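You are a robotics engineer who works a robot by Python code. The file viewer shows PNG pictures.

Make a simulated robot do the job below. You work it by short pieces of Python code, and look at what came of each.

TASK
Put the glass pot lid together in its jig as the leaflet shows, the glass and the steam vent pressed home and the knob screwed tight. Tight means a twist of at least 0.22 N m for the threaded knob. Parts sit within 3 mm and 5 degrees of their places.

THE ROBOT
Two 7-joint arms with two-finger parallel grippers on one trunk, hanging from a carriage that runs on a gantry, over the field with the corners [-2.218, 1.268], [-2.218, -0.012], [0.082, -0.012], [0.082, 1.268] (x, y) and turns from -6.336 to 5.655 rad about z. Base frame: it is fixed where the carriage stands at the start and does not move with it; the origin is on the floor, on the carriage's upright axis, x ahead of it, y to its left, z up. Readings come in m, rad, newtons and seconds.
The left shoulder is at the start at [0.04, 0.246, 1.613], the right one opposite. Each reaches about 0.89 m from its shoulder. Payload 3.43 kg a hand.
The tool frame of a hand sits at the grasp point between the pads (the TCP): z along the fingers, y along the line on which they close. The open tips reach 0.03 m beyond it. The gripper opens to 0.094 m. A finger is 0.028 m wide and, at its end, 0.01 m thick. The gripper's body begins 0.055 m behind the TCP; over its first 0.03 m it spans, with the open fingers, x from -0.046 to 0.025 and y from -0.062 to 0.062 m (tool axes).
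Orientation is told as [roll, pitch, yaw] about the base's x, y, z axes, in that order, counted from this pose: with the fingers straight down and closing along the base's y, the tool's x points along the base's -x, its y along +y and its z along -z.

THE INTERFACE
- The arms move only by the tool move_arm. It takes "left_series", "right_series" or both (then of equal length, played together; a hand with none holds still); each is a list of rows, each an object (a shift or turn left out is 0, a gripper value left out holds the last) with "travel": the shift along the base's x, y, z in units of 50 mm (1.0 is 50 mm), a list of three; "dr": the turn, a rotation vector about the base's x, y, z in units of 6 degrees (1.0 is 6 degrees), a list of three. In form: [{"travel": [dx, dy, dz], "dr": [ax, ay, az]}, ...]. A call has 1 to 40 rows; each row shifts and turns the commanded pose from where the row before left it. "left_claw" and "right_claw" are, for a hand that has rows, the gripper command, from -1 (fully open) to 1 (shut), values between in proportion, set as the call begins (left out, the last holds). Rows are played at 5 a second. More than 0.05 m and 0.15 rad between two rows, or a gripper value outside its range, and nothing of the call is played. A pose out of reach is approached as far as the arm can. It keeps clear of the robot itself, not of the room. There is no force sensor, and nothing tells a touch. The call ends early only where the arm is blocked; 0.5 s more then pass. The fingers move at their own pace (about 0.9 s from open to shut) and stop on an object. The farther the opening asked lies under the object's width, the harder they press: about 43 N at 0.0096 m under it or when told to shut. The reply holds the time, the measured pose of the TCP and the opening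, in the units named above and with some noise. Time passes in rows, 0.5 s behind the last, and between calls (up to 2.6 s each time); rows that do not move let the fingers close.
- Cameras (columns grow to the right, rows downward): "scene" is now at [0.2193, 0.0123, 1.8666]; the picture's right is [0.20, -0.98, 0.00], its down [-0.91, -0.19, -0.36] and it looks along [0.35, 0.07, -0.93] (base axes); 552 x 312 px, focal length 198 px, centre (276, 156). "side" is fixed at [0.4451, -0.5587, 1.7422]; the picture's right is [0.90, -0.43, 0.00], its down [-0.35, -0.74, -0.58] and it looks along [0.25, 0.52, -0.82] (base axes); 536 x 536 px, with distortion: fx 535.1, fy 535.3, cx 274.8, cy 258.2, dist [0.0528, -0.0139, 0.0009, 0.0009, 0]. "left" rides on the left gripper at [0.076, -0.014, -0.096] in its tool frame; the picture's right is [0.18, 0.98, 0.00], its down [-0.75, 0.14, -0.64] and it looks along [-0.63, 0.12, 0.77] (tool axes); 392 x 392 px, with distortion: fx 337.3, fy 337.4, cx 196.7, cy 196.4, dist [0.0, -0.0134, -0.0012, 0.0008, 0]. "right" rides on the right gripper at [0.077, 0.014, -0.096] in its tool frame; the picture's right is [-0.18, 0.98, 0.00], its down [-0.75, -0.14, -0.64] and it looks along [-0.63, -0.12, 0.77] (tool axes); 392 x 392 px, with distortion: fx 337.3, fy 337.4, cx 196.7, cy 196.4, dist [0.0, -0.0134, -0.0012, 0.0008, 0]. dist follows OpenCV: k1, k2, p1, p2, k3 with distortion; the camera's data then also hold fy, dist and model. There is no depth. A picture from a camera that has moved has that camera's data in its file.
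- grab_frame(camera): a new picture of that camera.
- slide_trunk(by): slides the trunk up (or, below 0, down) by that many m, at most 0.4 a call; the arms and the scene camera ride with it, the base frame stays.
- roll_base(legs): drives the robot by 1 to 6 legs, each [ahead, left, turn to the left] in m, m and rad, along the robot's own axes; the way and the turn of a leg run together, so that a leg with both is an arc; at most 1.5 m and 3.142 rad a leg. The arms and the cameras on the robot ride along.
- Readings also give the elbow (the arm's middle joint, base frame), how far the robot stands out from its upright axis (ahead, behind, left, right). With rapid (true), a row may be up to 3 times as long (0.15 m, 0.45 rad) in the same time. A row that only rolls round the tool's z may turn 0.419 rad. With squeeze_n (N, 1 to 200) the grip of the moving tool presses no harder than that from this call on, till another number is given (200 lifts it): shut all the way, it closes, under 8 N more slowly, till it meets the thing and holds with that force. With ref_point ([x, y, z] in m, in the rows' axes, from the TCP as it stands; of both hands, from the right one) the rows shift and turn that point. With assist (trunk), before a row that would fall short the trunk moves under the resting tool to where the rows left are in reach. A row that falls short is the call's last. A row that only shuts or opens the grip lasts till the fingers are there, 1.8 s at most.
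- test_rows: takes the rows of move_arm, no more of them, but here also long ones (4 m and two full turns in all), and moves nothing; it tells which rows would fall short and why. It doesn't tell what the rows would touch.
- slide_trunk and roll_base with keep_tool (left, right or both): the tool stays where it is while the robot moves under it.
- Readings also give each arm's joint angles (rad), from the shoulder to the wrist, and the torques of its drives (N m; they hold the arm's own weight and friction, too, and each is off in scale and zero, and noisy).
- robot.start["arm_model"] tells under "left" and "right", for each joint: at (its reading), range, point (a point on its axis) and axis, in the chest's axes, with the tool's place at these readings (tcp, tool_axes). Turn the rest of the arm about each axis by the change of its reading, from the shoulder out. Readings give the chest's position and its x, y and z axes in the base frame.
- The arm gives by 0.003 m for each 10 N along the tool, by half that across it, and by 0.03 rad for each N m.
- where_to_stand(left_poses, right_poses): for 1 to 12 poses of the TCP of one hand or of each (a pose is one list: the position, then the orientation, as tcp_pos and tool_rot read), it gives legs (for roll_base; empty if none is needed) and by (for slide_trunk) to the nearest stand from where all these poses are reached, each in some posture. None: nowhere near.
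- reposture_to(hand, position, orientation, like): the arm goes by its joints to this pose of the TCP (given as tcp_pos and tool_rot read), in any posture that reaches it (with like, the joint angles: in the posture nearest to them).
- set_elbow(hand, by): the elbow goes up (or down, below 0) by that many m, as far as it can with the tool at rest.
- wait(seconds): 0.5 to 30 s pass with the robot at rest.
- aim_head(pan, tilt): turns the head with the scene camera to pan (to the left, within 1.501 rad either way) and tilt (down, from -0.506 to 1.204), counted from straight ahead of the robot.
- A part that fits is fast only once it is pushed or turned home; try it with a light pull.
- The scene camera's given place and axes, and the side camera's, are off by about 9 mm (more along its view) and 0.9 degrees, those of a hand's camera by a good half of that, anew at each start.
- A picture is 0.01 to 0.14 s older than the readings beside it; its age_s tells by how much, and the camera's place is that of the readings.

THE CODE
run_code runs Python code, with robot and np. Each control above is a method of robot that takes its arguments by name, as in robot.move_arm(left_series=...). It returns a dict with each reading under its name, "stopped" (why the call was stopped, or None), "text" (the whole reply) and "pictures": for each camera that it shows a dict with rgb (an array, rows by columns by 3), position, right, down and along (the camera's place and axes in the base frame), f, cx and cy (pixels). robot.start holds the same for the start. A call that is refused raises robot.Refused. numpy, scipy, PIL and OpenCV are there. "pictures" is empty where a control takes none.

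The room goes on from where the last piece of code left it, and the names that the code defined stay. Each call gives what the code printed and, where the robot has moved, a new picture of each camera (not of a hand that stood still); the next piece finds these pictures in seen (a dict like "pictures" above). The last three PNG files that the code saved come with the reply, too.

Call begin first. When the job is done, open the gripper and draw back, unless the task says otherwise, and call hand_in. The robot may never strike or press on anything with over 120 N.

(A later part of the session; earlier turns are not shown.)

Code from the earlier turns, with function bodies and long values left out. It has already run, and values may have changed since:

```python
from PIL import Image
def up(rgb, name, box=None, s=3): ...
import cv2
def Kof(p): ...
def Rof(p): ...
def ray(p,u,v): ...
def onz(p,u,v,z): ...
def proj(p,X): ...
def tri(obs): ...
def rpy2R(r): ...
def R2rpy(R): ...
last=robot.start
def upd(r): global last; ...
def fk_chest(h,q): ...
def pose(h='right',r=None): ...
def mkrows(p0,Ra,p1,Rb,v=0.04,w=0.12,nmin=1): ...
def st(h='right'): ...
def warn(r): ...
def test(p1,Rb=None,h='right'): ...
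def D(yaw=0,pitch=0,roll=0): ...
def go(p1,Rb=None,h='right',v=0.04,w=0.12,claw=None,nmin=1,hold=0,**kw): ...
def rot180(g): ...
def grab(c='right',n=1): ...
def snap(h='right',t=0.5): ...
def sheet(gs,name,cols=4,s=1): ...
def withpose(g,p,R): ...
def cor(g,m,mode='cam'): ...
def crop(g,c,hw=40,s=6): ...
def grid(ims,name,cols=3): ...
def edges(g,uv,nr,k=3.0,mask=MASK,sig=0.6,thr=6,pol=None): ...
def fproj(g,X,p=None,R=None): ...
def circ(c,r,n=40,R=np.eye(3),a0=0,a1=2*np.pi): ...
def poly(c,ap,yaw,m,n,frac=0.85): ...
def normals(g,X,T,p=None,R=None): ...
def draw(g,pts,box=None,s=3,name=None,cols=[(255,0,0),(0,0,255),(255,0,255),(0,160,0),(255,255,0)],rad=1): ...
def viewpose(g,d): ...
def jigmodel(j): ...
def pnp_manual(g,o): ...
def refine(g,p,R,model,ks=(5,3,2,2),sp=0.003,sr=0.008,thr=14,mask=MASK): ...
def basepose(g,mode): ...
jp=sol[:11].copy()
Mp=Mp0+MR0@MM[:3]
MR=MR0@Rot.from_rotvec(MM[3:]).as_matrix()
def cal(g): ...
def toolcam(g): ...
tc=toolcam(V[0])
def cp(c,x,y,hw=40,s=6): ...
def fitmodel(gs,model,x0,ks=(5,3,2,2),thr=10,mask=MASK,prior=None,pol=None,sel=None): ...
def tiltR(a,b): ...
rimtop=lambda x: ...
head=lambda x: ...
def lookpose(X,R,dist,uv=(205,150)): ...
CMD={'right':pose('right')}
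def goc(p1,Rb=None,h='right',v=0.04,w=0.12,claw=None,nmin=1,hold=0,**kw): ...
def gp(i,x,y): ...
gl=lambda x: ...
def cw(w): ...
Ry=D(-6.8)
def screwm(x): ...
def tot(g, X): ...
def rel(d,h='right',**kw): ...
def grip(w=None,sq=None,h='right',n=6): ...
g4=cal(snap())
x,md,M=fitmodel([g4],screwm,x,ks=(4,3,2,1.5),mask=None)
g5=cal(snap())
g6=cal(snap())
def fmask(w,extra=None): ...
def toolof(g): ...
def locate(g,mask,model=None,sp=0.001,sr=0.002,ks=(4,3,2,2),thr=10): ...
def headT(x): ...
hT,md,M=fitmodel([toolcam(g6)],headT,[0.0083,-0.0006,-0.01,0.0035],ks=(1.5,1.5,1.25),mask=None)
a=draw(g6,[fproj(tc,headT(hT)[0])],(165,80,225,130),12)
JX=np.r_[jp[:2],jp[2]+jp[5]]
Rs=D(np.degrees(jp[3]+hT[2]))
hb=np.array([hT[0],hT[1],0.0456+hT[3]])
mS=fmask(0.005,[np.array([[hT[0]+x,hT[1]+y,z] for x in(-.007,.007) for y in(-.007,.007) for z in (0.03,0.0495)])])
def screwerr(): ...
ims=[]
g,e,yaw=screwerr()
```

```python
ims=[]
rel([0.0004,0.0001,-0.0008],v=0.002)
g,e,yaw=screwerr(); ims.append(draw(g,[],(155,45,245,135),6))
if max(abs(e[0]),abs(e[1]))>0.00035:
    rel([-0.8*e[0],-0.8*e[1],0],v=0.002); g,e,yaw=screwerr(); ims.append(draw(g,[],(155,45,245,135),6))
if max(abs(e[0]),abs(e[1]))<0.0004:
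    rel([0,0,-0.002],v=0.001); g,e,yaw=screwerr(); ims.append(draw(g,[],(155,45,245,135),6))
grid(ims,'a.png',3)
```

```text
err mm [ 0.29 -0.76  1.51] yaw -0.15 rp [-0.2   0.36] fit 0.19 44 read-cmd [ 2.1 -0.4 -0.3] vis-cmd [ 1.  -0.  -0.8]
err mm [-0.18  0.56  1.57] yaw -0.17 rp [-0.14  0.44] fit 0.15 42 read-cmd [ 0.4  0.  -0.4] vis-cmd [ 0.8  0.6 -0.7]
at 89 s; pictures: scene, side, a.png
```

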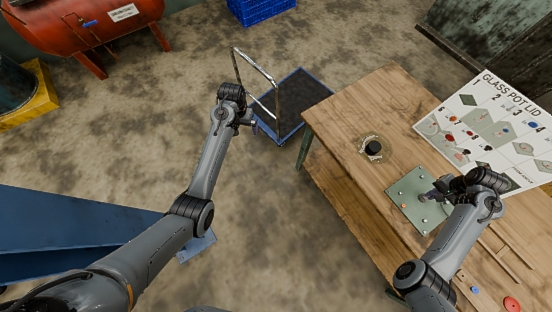

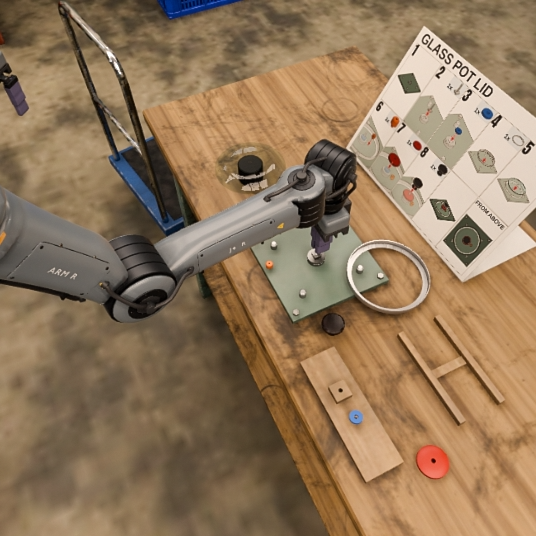

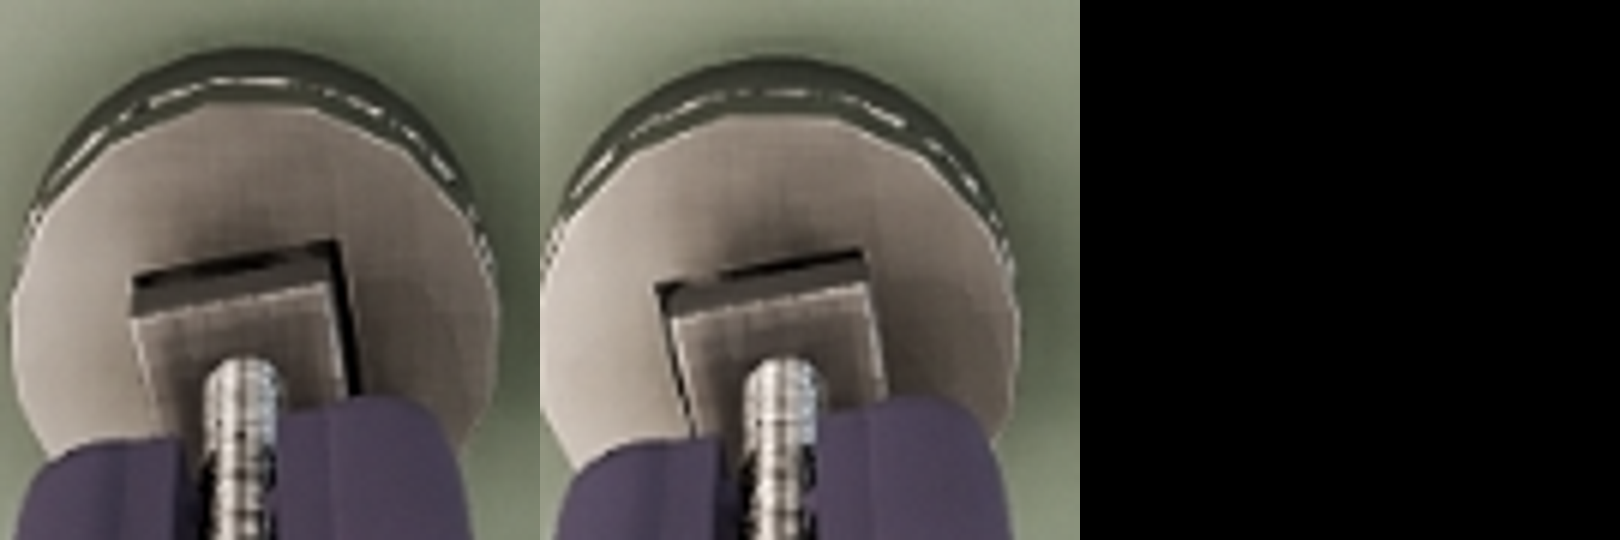

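```python
ims=[]
rel([0.0001,-0.0004,-0.002],v=0.0007)
g,e,yaw=screwerr(); ims.append(draw(g,[],(155,45,245,135),8)); print(last['right_joint torques'])
grid(ims,'a.png',1)
```

```text
err mm [ 0.13 -0.49 -0.65] yaw -0.14 rp [-0.15  0.38] fit 0.18 42 read-cmd [0.9 0.1 0.7] vis-cmd [ 1.  -0.  -0.9]
[15.19, 9.9, 0.82, 9.21, -0.03, 0.0, -0.03]
at 90 s; pictures: scene, side, a.png
```

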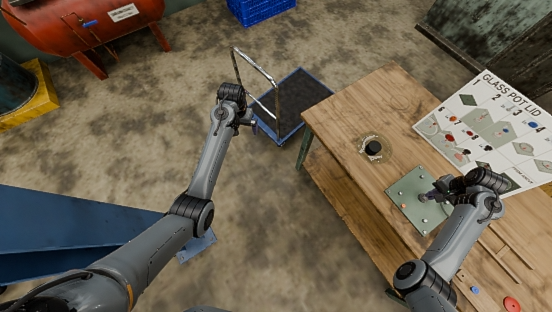

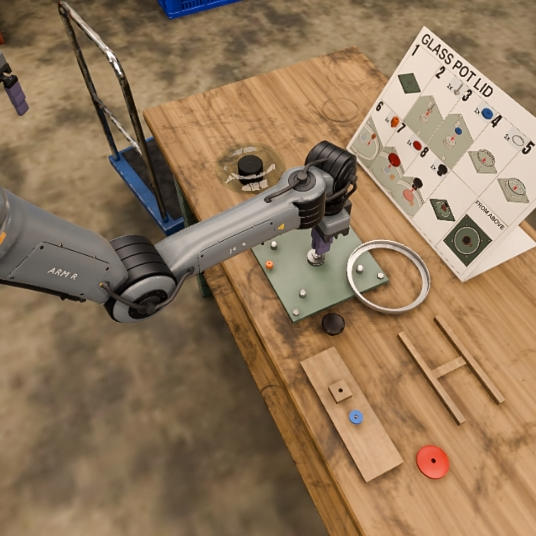

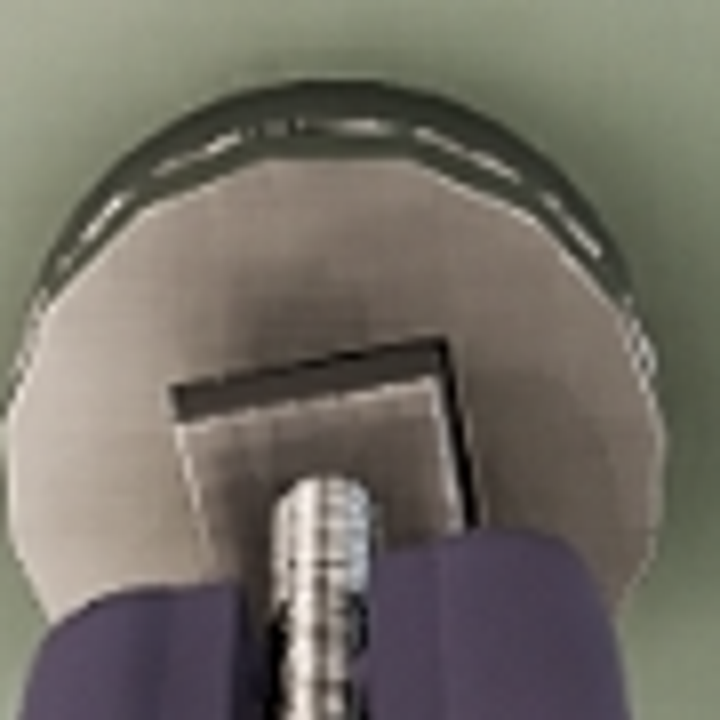

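```python
ims=[]
rel([0,0.0002,-0.0017],v=0.0007)
g,e,yaw=screwerr(); ims.append(draw(g,[],(155,45,245,135),8)); print(last['right_joint torques'])
if e[2]<-0.0015:
    rel([0,0,-0.0017],v=0.0007)
    g,e,yaw=screwerr(); ims.append(draw(g,[],(155,45,245,135),8)); print(last['right_joint torques'])
grid(ims,'a.png',2)
```

```text
err mm [-0.02 -0.37 -2.81] yaw -0.16 rp [-0.18  0.41] fit 0.15 41 read-cmd [ 0.8  0.2 -1.3] vis-cmd [ 0.8 -0.1 -1.4]
[15.12, 9.44, 0.36, 9.4, -0.04, 0.03, 0.03]
err mm [-0.02 -0.05 -4.54] yaw -0.1 rp [-0.19  0.38] fit 0.18 41 read-cmd [ 0.9  0.2 -1. ] vis-cmd [ 0.8  0.2 -1.4]
[14.97, 9.62, 0.06, 9.16, -0.04, -0.04, 0.0]
at 93 s; pictures: scene, right, side, a.png
```

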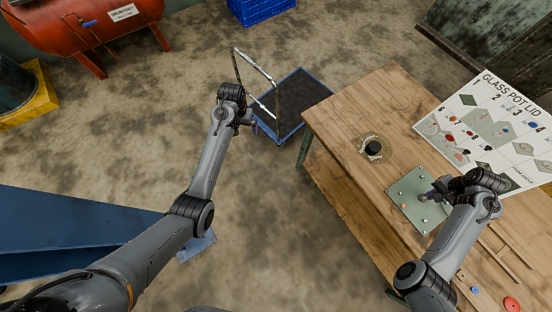

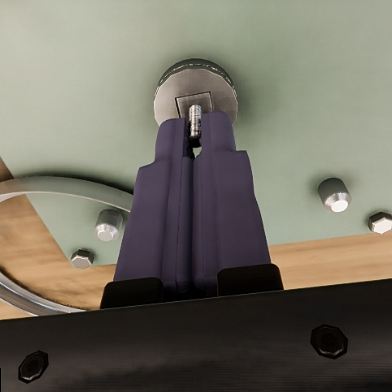

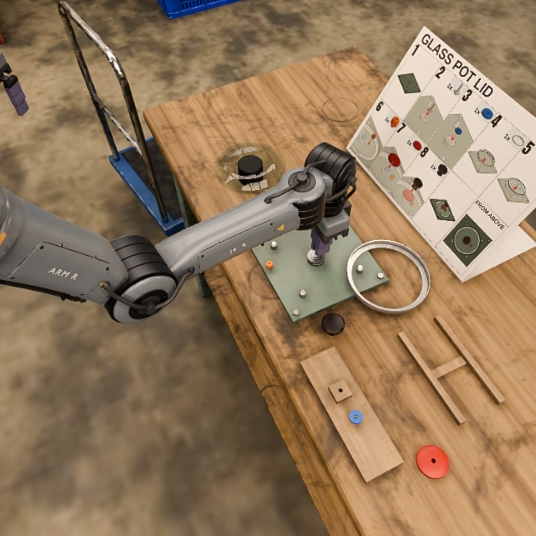

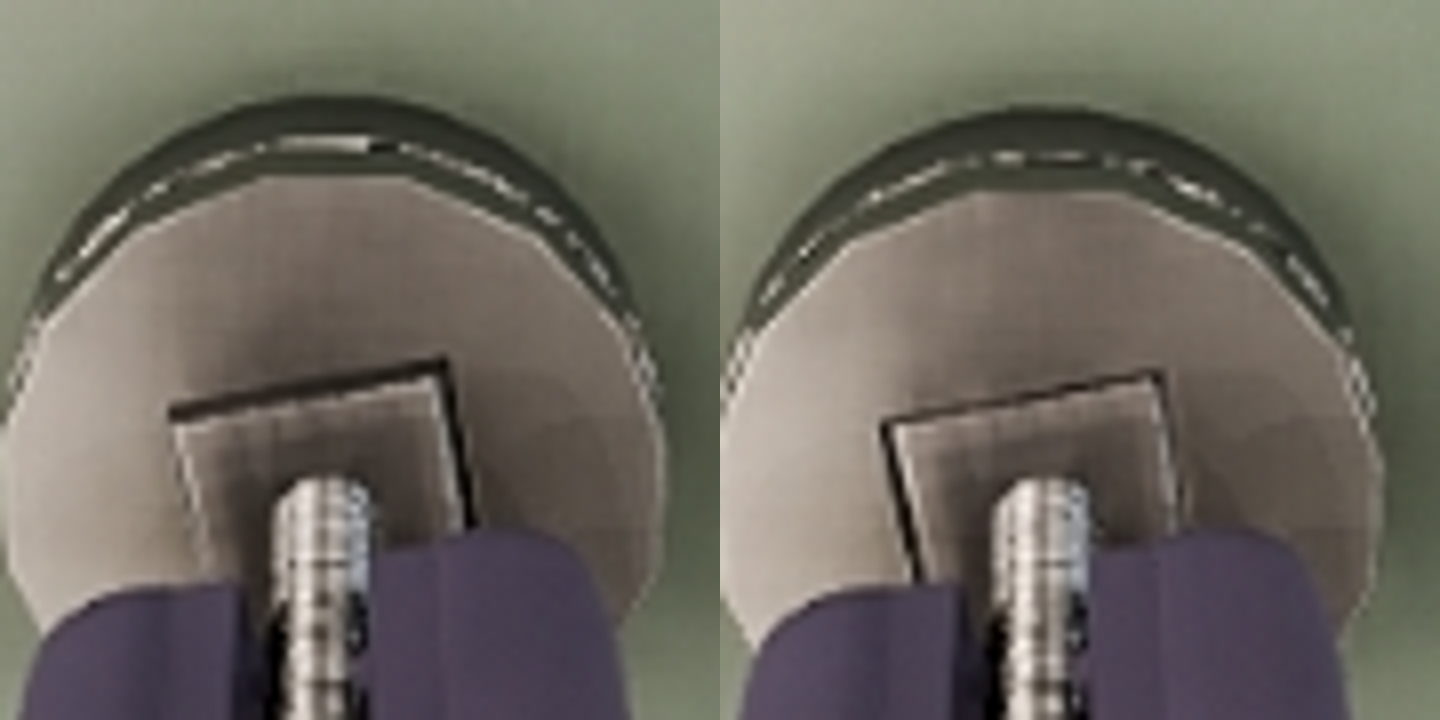

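```python
rel([0,0,-0.002],v=0.0007)
g,e,yaw=screwerr(); print(last['right_joint torques'])
rel([0,0,0.001],v=0.001)
grip(0.03)
rel([0,0,0.05],v=0.015)
VS=[]
for R,d,uv in [(D(-10,-25),.19,(205,90)),(D(-80,-25),.19,(205,90))]:
    goc(lookpose([JX[0],JX[1],0.885],R,d,uv),R,claw=cw(0.08)); VS.append(locate(cal(snap()),fmask(0.08))); print(VS[-1]['d'],VS[-1]['md'])
ax=lambda z0,z1: np.array([[JX[0],JX[1],z] for z in np.arange(z0,z1,0.002)])
grid([draw(g,[fproj(g,circ([JX[0],JX[1],0.8998],0.0025,12)[0]),fproj(g,poly(JX,0.007,0,4,5)[0])],(160,20,260,140),7) for g in VS],'a.png',2)
```

```text
err mm [ 0.11 -0.14 -4.6 ] yaw -0.11 rp [-0.11  0.44] fit 0.16 40 read-cmd [1.1 0.  0.9] vis-cmd [1.  0.1 0.5]
[13.04, 8.97, 0.67, 7.82, 0.07, 0.08, 0.0]
width 0.0296
[-0.     -0.0002 -0.0002 -0.0006 -0.0007  0.0001] 0.22248165699264127
[ 0.0003 -0.0008  0.0004 -0.0001  0.     -0.0012] 0.1715878350888697
at 103 s; pictures: scene, right, side, a.png
```

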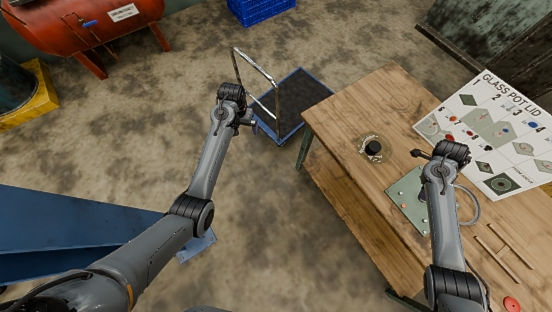

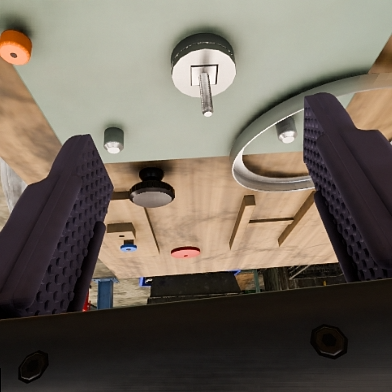

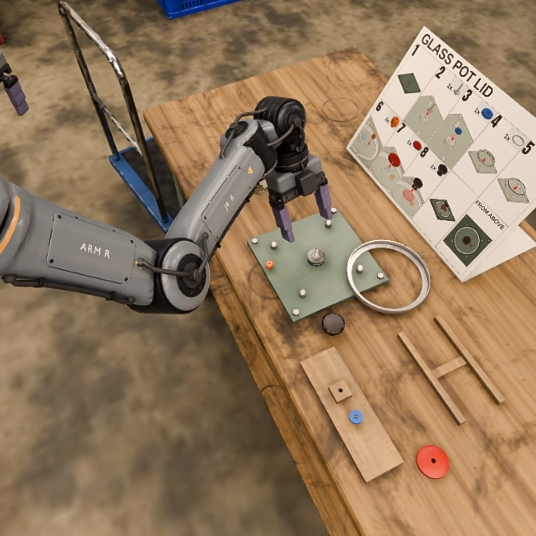

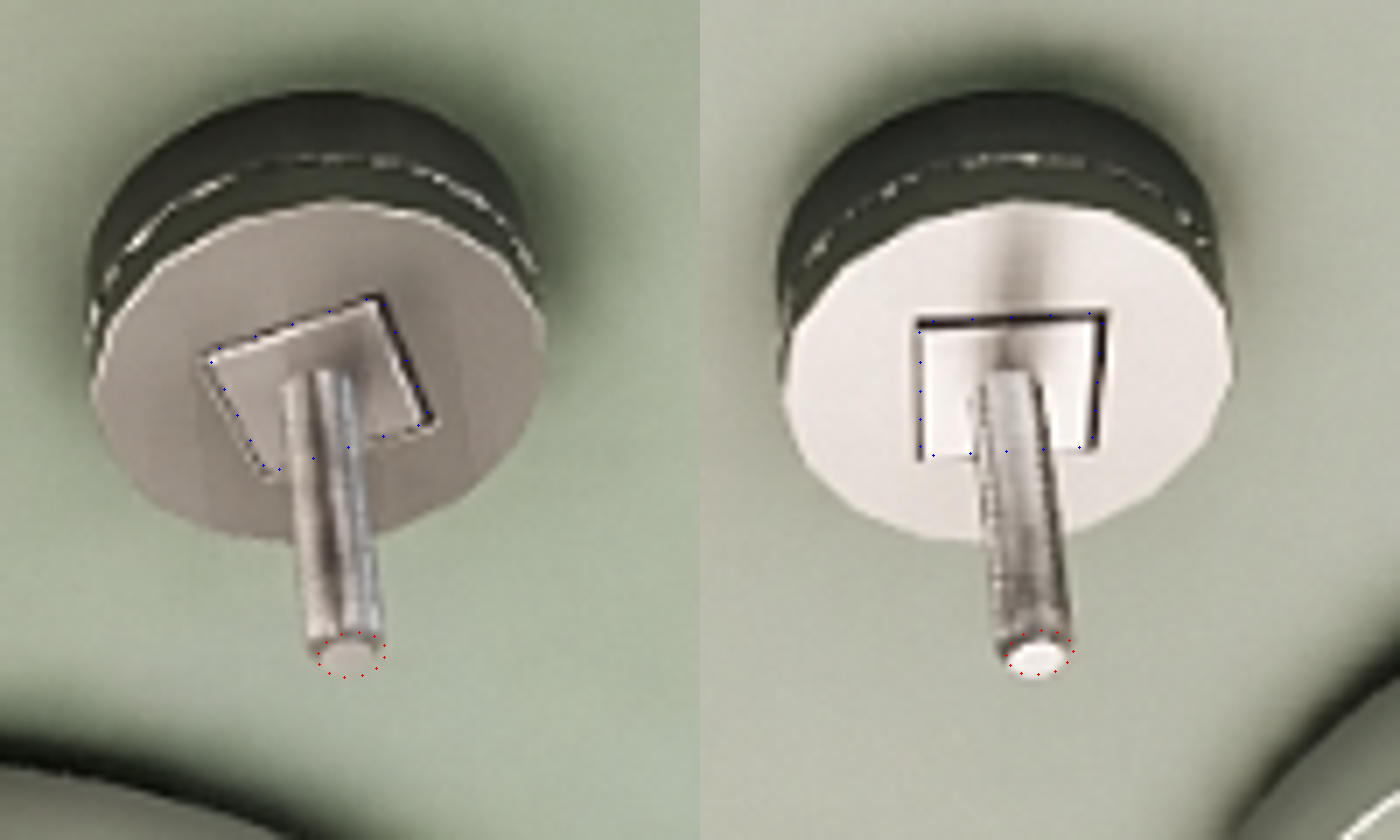

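```python
TIP,e_=tri([(VS[0],160+346/7-.5,20+658/7-.5),(VS[1],160+335/7-.5,20+660/7-.5)]); print(TIP,e_)
goc([0.76,-0.1,1.0],D(-40,-10))
WC=np.array([0.69,-0.35,0.87]); RC=np.array([0.767,-0.46,0.855])
plan=[(WC,D(-55,-25),.19,(205,100)),(WC,D(-110,0),.19,(205,110)),(RC,D(-60,-20),.20,(205,100)),(RC,D(-110,0),.20,(205,110))]
VW=[]
for X_,R,d,uv in plan:
    p=lookpose(X_,R,d,uv); print(p,end=' '); test(p,R)
```

```text
[ 0.7814 -0.0425  0.9001] [array([ 0. , -0.1]), array([0., 0.])]
[ 0.6643 -0.3167  0.9455] every row is in reach
[ 0.6927 -0.3394  0.954 ] every row is in reach
[ 0.7447 -0.4241  0.941 ] every row is in reach
[ 0.7717 -0.4456  0.948 ] every row is in reach
at 104 s; pictures: scene, right, side
```

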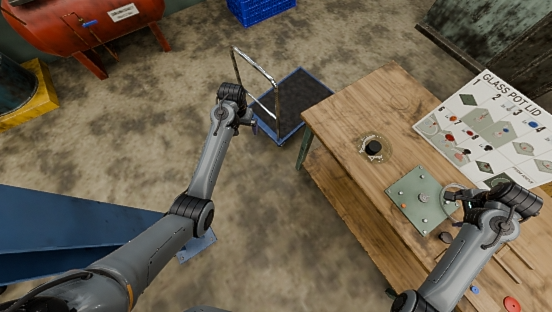

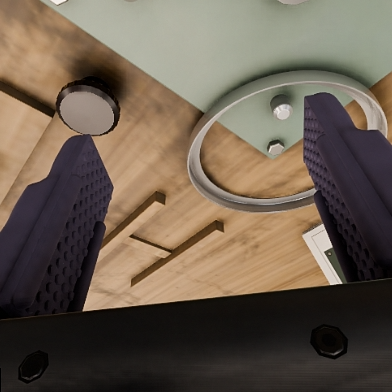

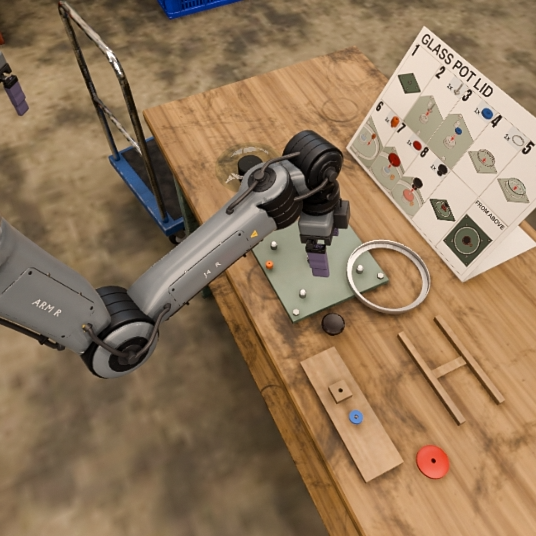

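```python
VW={}
for i in (2,3,1,0):
    X_,R,d,uv=plan[i]
    p=lookpose(X_,R,d,uv)+[0,0,0.005]
    if not goc(p,R): break
    VW[i]=cal(snap())
st()
grid([draw(VW[i],[],(140,30,280,170),5) for i in range(4)],'a.png',2)
```

```text
right t 114.1 p [ 0.6641 -0.3161  0.9489] rpy [ -0.2 -24.5 -54.8] w 0.0805 q [-0.377, 0.138, 0.778, 1.873, 0.18, -1.471, 0.881] elb [0.2601, -0.2647, 1.1097] chest [0.0801, -0.0001, 1.4256]
at 114 s; pictures: scene, right, side, a.png
```

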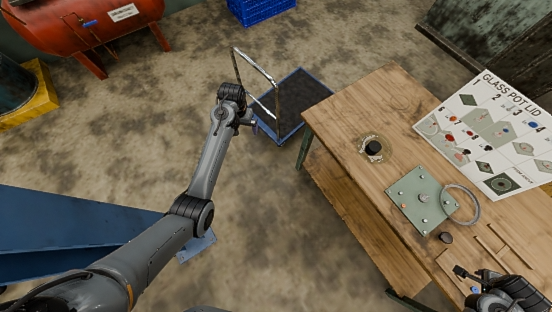

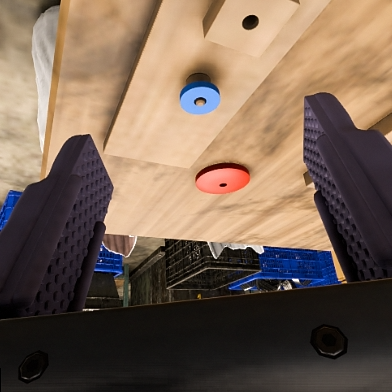

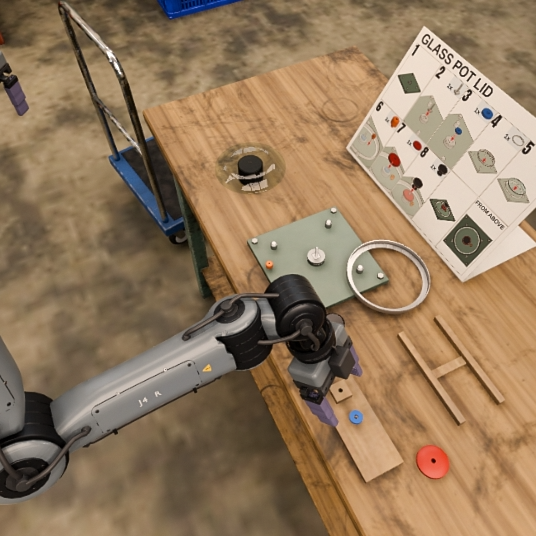

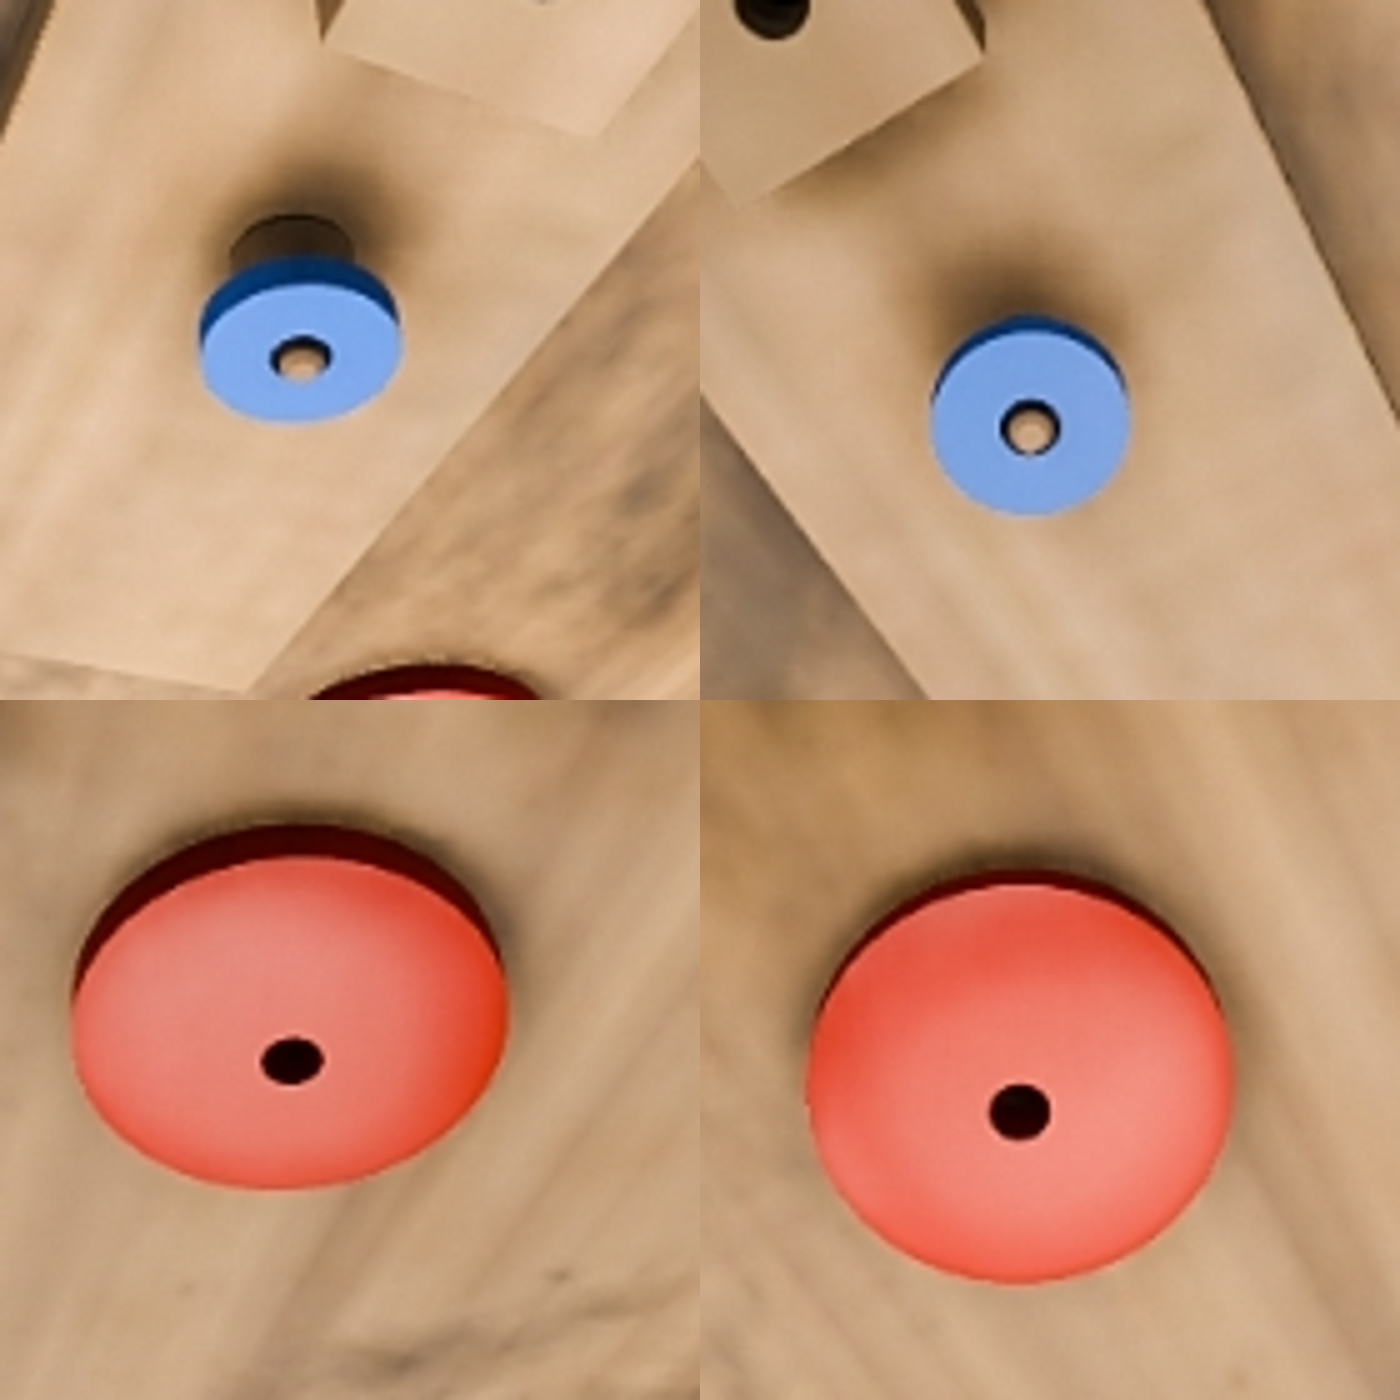

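```python
def wp(i,x,y): return (VW[i],140+x/5-.5,30+y/5-.5)
w0,e_=tri([wp(0,301,355),wp(1,330,426)]);print(w0,e_)
r0,e_=tri([wp(2,292,361),wp(3,320,412),(VW[0],223,185)]);print(r0,e_)
m80=fmask(0.08)
def frontarc(g,X,T,x):
    d=g['position'][:2]-x[:2]; d/=np.linalg.norm(d); u=X[:,:2]-x[:2]; return (u@d)/np.linalg.norm(u,axis=1)>0.4
wx,md,M=fitmodel([VW[0],VW[1]],gl,[*w0,0.011],ks=(4,3,2,1.5),mask=m80); print('washer top',wx,md)
wb,md,M=fitmodel([VW[0],VW[1]],lambda x:circ([wx[0],wx[1],x[2]],wx[3],72),[wx[0],wx[1],wx[2]-0.004],ks=(2,1.5),mask=m80,sel=frontarc,prior=[1e-6,1e-6,1]); print('washer bottom',wb,md)
wh,md,M=fitmodel([VW[0],VW[1]],gl,[*wx[:3],0.0033],ks=(1.25,1.25),mask=m80,pol=None); print('washer hole',wh,md)
rx,md,M=fitmodel([VW[2],VW[3]],gl,[r0[0],r0[1],r0[2]-0.004,0.0245],ks=(4,3,2,1.5),mask=m80); print('red edge',rx,md)
rb,md,M=fitmodel([VW[2],VW[3]],lambda x:circ([rx[0],rx[1],x[2]],rx[3],72),[rx[0],rx[1],rx[2]-0.0045],ks=(2,1.5),mask=m80,sel=frontarc,prior=[1e-6,1e-6,1]); print('red bottom',rb,md)
rh,md,M=fitmodel([VW[2],VW[3]],gl,[*r0,0.0033],ks=(2,1.5),mask=m80); print('red hole',rh,md)
grid([draw(VW[i],[fproj(VW[i],gl(a)[0]) for a in (wx,[*wx[:2],wb[2],wx[3]],wh,rx,[*rx[:2],rb[2],rx[3]],rh)],(140,30,280,170),5) for i in range(4)],'a.png',2)
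print('block',tri([(VW[0],250.5,22),(VW[1],154,31)]))
```

```text
[ 0.6864 -0.3509  0.8744] [array([ 0.1, -0.1]), array([-0. ,  0.1])]
[ 0.7639 -0.4596  0.8592] [array([ 0.4, -0.7]), array([0.1, 0.4]), array([-0.1,  0.2])]
washer top [ 0.6865 -0.3509  0.8747  0.0109] 0.07559061185697671
washer bottom [ 0.6865 -0.3509  0.8709] 0.05636449901337477
washer hole [ 0.6864 -0.351   0.8748  0.0034] 0.06745118478573137
red edge [ 0.7637 -0.4597  0.8567  0.0249] 0.18283909144842073
red bottom [ 0.7637 -0.4597  0.8514] 0.06544073791165664
red hole [ 0.764  -0.4592  0.8597  0.0035] 0.0995273894952969
block (array([ 0.6863, -0.3014,  0.8731]), [array([-0.5,  0.4]), array([-0. , -0.6])])
at 114 s; pictures: a.png
```

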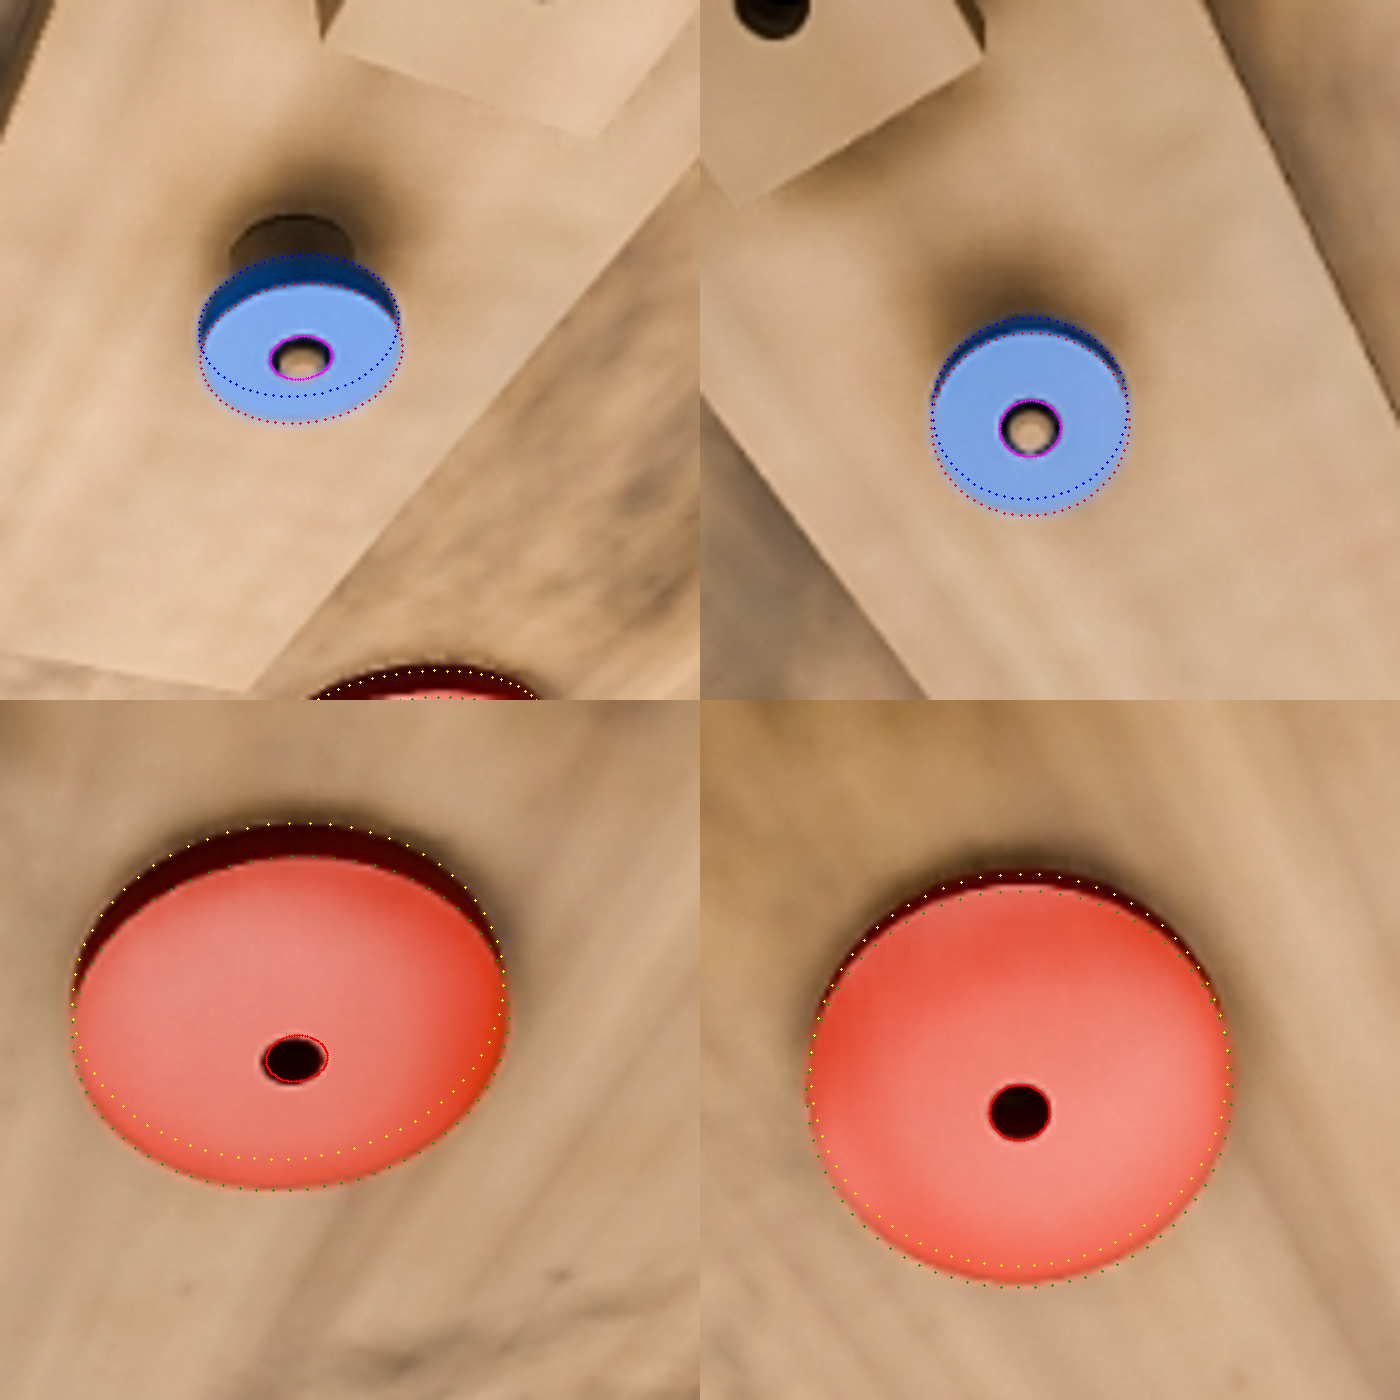

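```python
Rw=D(-90); wT=np.array([0.003,-0.0005,0.0238]); WT=wx[:3].copy()
goc(WT-Rw@wT+[0,0,0.05],Rw,claw=cw(0.04))
goc(WT-Rw@wT+[0,0,0.012],Rw,v=0.012)
def seew(w):
    g=cal(snap()); x,md,M=fitmodel([g],lambda x:circ([x[0],x[1],x[2]],0.0109,48),WT,ks=(5,3,2,1.5),mask=fmask(w),prior=[1,1,0.0005])
    t=tot(g,x); print('washer in tool',(t*1e3).round(2),'fit',round(md,2)); return g,x,t
g,x,t=seew(0.04)
rel(Rw@(t-wT),v=0.004)
g,x,t=seew(0.04)
draw(g,[fproj(g,circ(x,0.0109,48)[0])],(110,60,290,200),6,'a.png')
```

```text
washer in tool [ 1.4   1.52 35.57] fit 0.05
washer in tool [ 3.8  -0.69 23.76] fit 0.04
at 120 s; pictures: scene, right, side, a.png
```

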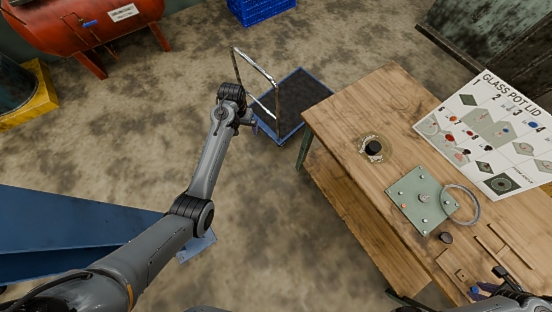

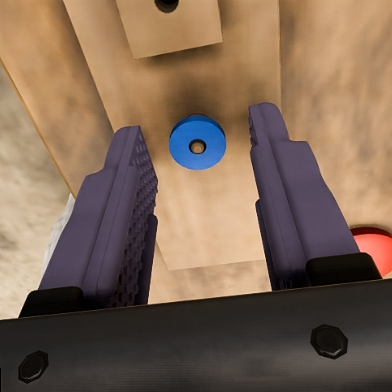

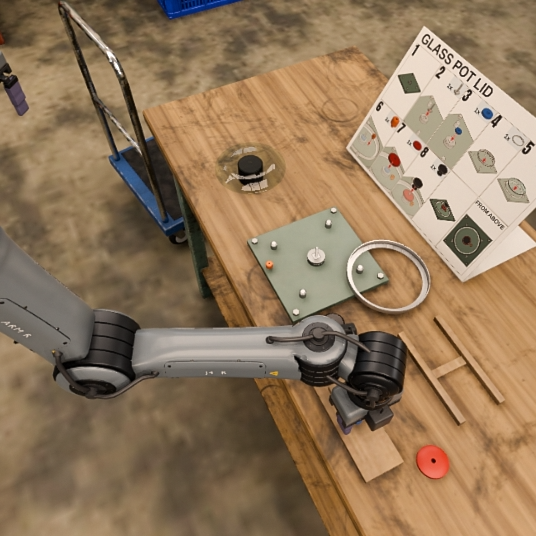

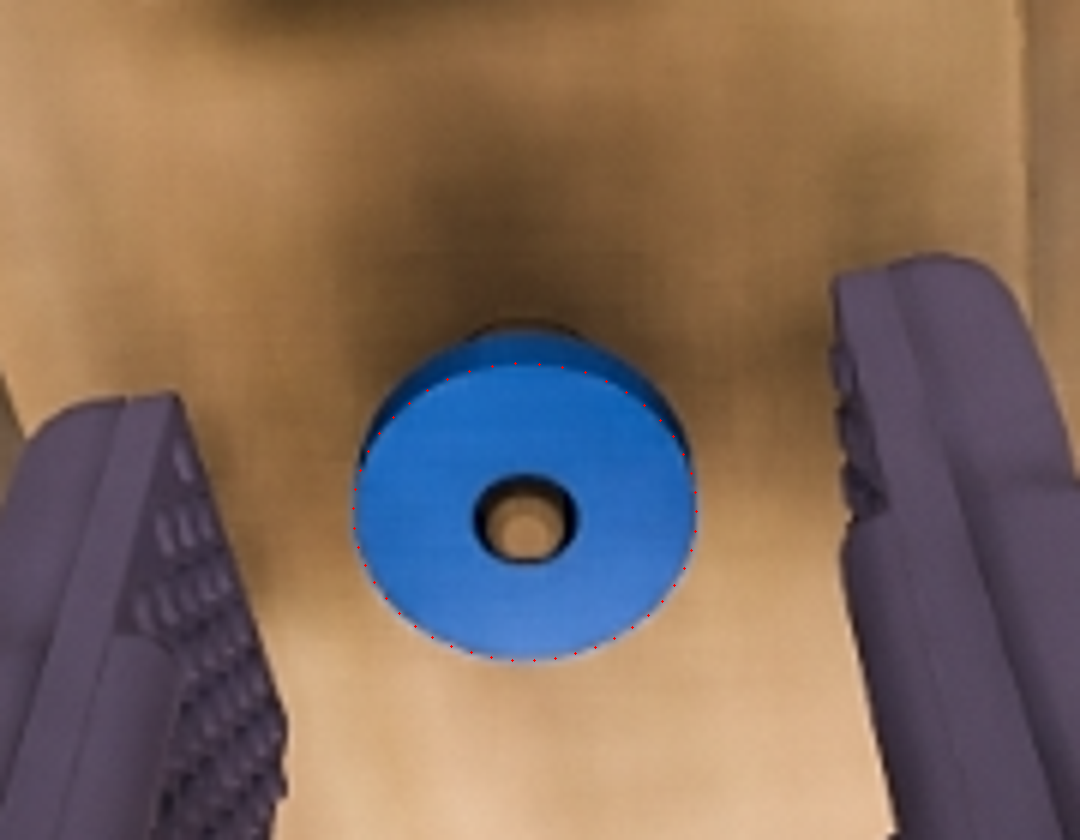

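```python
grip(None,15,n=8)
rel([0,0,0.012],v=0.004)
rel([0,0,0.06],v=0.02)
g=cal(snap()); gt=toolcam(g)
def wm(x):
    R=tiltR(x[3],x[4]); a=circ(x[:3],0.0109,48,R); b=circ(x[:3],0.0034,24,R); return np.vstack([a[0],b[0]]),np.vstack([a[1],b[1]])
wi,md,M=fitmodel([gt],wm,[0.0038,-0.0005,0.0238,0,0],ks=(3,2,1.5),mask=fmask(0.024),prior=[1,1,0.0005,0.03,0.1]); print(wi,md)
draw(g,[fproj(gt,wm(wi)[0])],(140,90,260,190),8,'a.png')
```

```text
width 0.0212
[ 0.0037 -0.0005  0.0239  0.0004 -0.0028] 0.06677136504558885
at 126 s; pictures: scene, right, side, a.png
```

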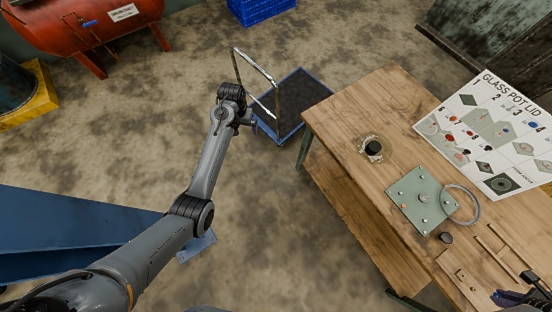

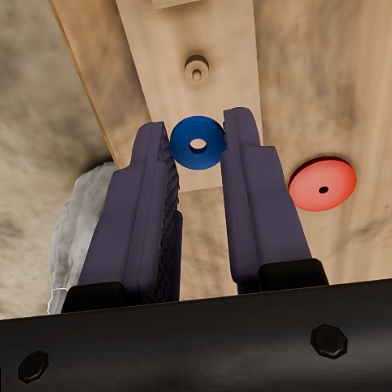

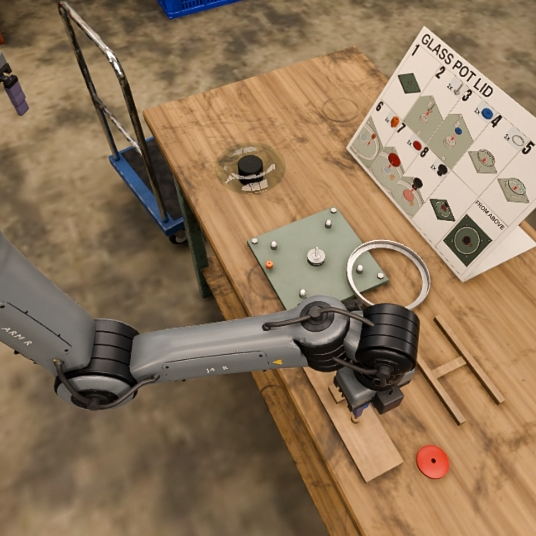

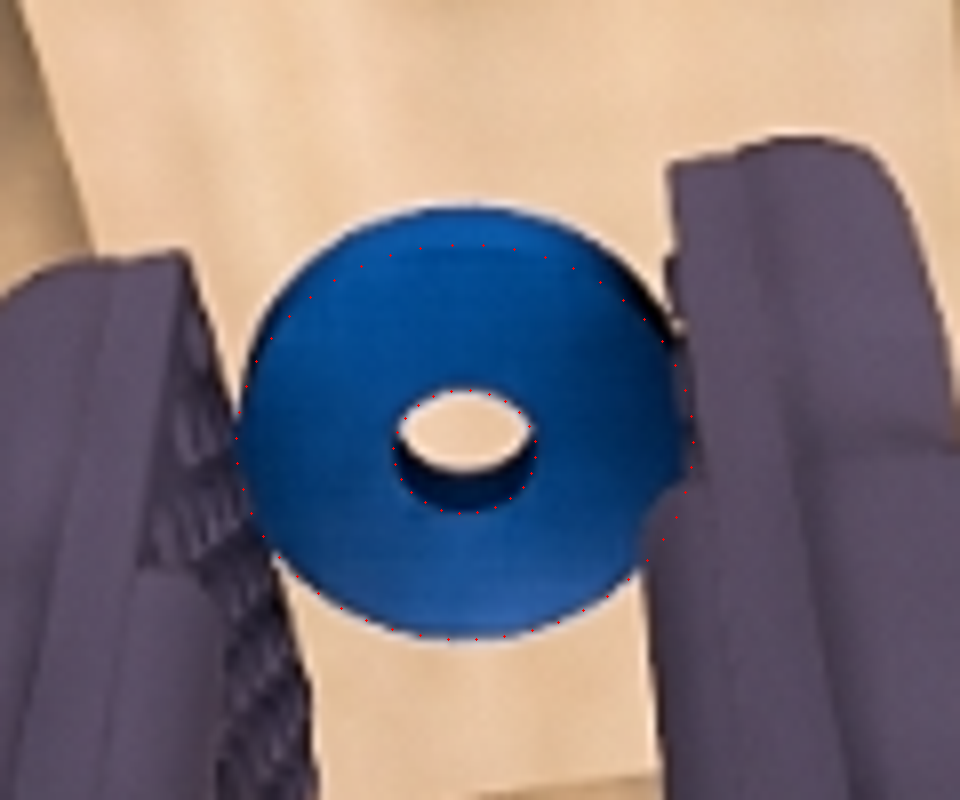

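```python
wbT=wi[:3]+[0,0,0.004]
rel([0,0,0.02])
goc(TIP-Rw@wbT+[0,0,0.035],Rw,v=0.03)
goc(TIP-Rw@wbT+[0,0,0.008],Rw,v=0.01)
mW=fmask(0.021,[np.vstack([circ(wi[:3],0.011,16)[0],circ(wbT,0.011,16)[0]])])
def err(pt,target,mask,model=None,**kw):
    g=locate(cal(snap()),mask,model,**kw); p,R=toolof(g); e=p+R@pt-target
    print('err mm',(e*1e3).round(2),'rpy',np.degrees(R2rpy(R)).round(2),'fit',round(g['md'],2),g['me'][2].sum(),'read-cmd',((g['tp']-CMD['right'][0])*1e3).round(1),'vis-cmd',((p-CMD['right'][0])*1e3).round(1),'tq',last['right_joint torques'][:4])
    return g,e
ims=[]
g,e=err(wbT,TIP,mW); ims.append(draw(g,[fproj(g,circ(TIP,0.0025,12)[0]),fproj(g,jigmodel(jp)[0])],(140,60,260,190),6))
rel([-e[0],-e[1],0.002-e[2]],v=0.003)
g,e=err(wbT,TIP,mW); ims.append(draw(g,[fproj(g,circ(TIP,0.0025,12)[0]),fproj(g,jigmodel(jp)[0])],(140,60,260,190),6))
grid(ims,'a.png',2)
```

```text
err mm [-3.   -0.59  8.97] rpy [ -0.01   0.06 -89.94] fit 0.2 51 read-cmd [-2.8 -0.5  0.1] vis-cmd [-3.  -0.6  1. ] tq [14.74, 8.91, 0.65, 9.13]
err mm [-0.57 -0.51  0.73] rpy [  0.08   0.02 -89.92] fit 0.14 37 read-cmd [-2.8 -0.2 -0.2] vis-cmd [-3.6 -1.1 -0.3] tq [14.74, 8.4, 0.8, 9.68]
at 132 s; pictures: scene, right, side, a.png
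```

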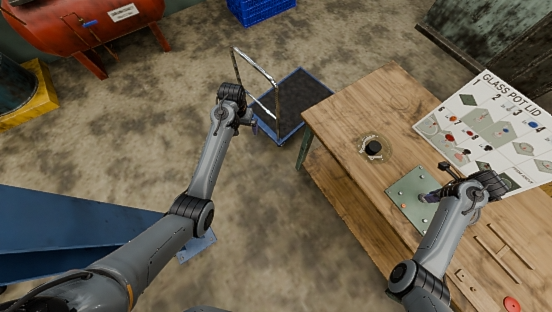

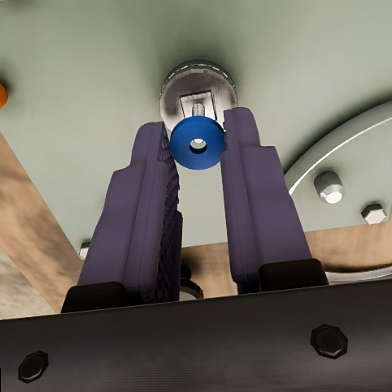

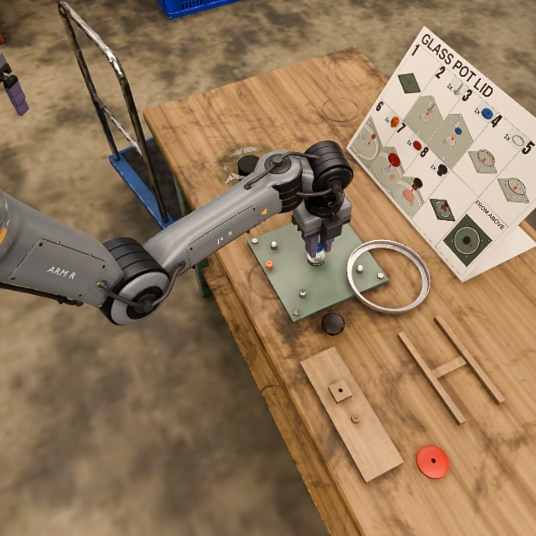

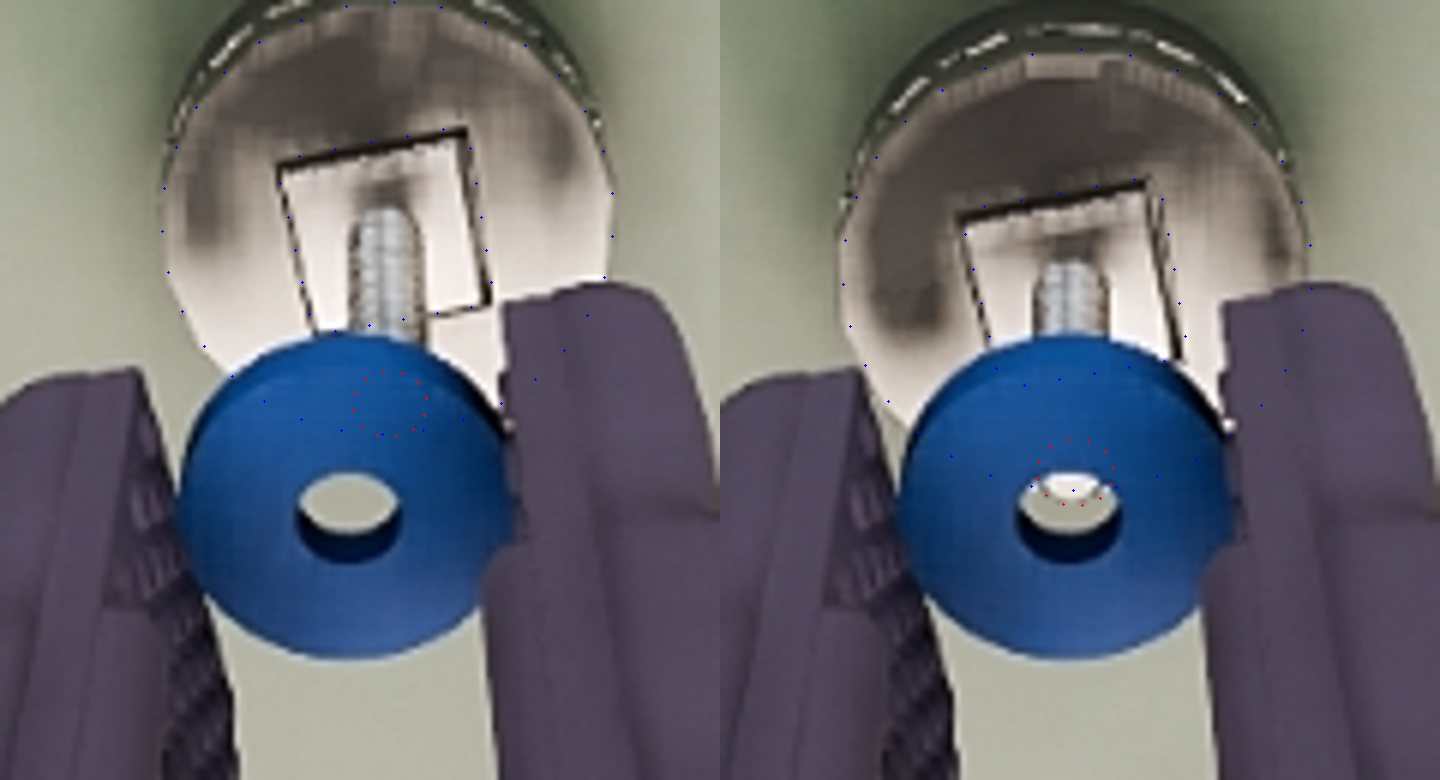

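```python
ims=[]
def shot(g): ims.append(draw(g,[],(140,60,260,190),4))
rel([-0.7*e[0],-0.7*e[1],0],v=0.002); g,e=err(wbT,TIP,mW); shot(g)
if np.hypot(e[0],e[1])<0.0008:
    rel([-0.5*e[0],-0.5*e[1],-0.004],v=0.001); g,e=err(wbT,TIP,mW); shot(g)
grid(ims,'a.png',2)
```

```text
err mm [0.45 0.47 0.98] rpy [ -0.03   0.07 -90.01] fit 0.17 42 read-cmd [-3.  -0.8 -0.3] vis-cmd [-2.9 -0.5 -0.1] tq [14.88, 8.93, 1.04, 9.32]
err mm [ 0.85  0.87 -3.3 ] rpy [  0.01   0.02 -89.94] fit 0.16 36 read-cmd [-2.6  0.9 -0.6] vis-cmd [-2.3  0.2 -0.3] tq [14.58, 8.91, 0.14, 9.1]
at 135 s; pictures: scene, right, side, a.png
```

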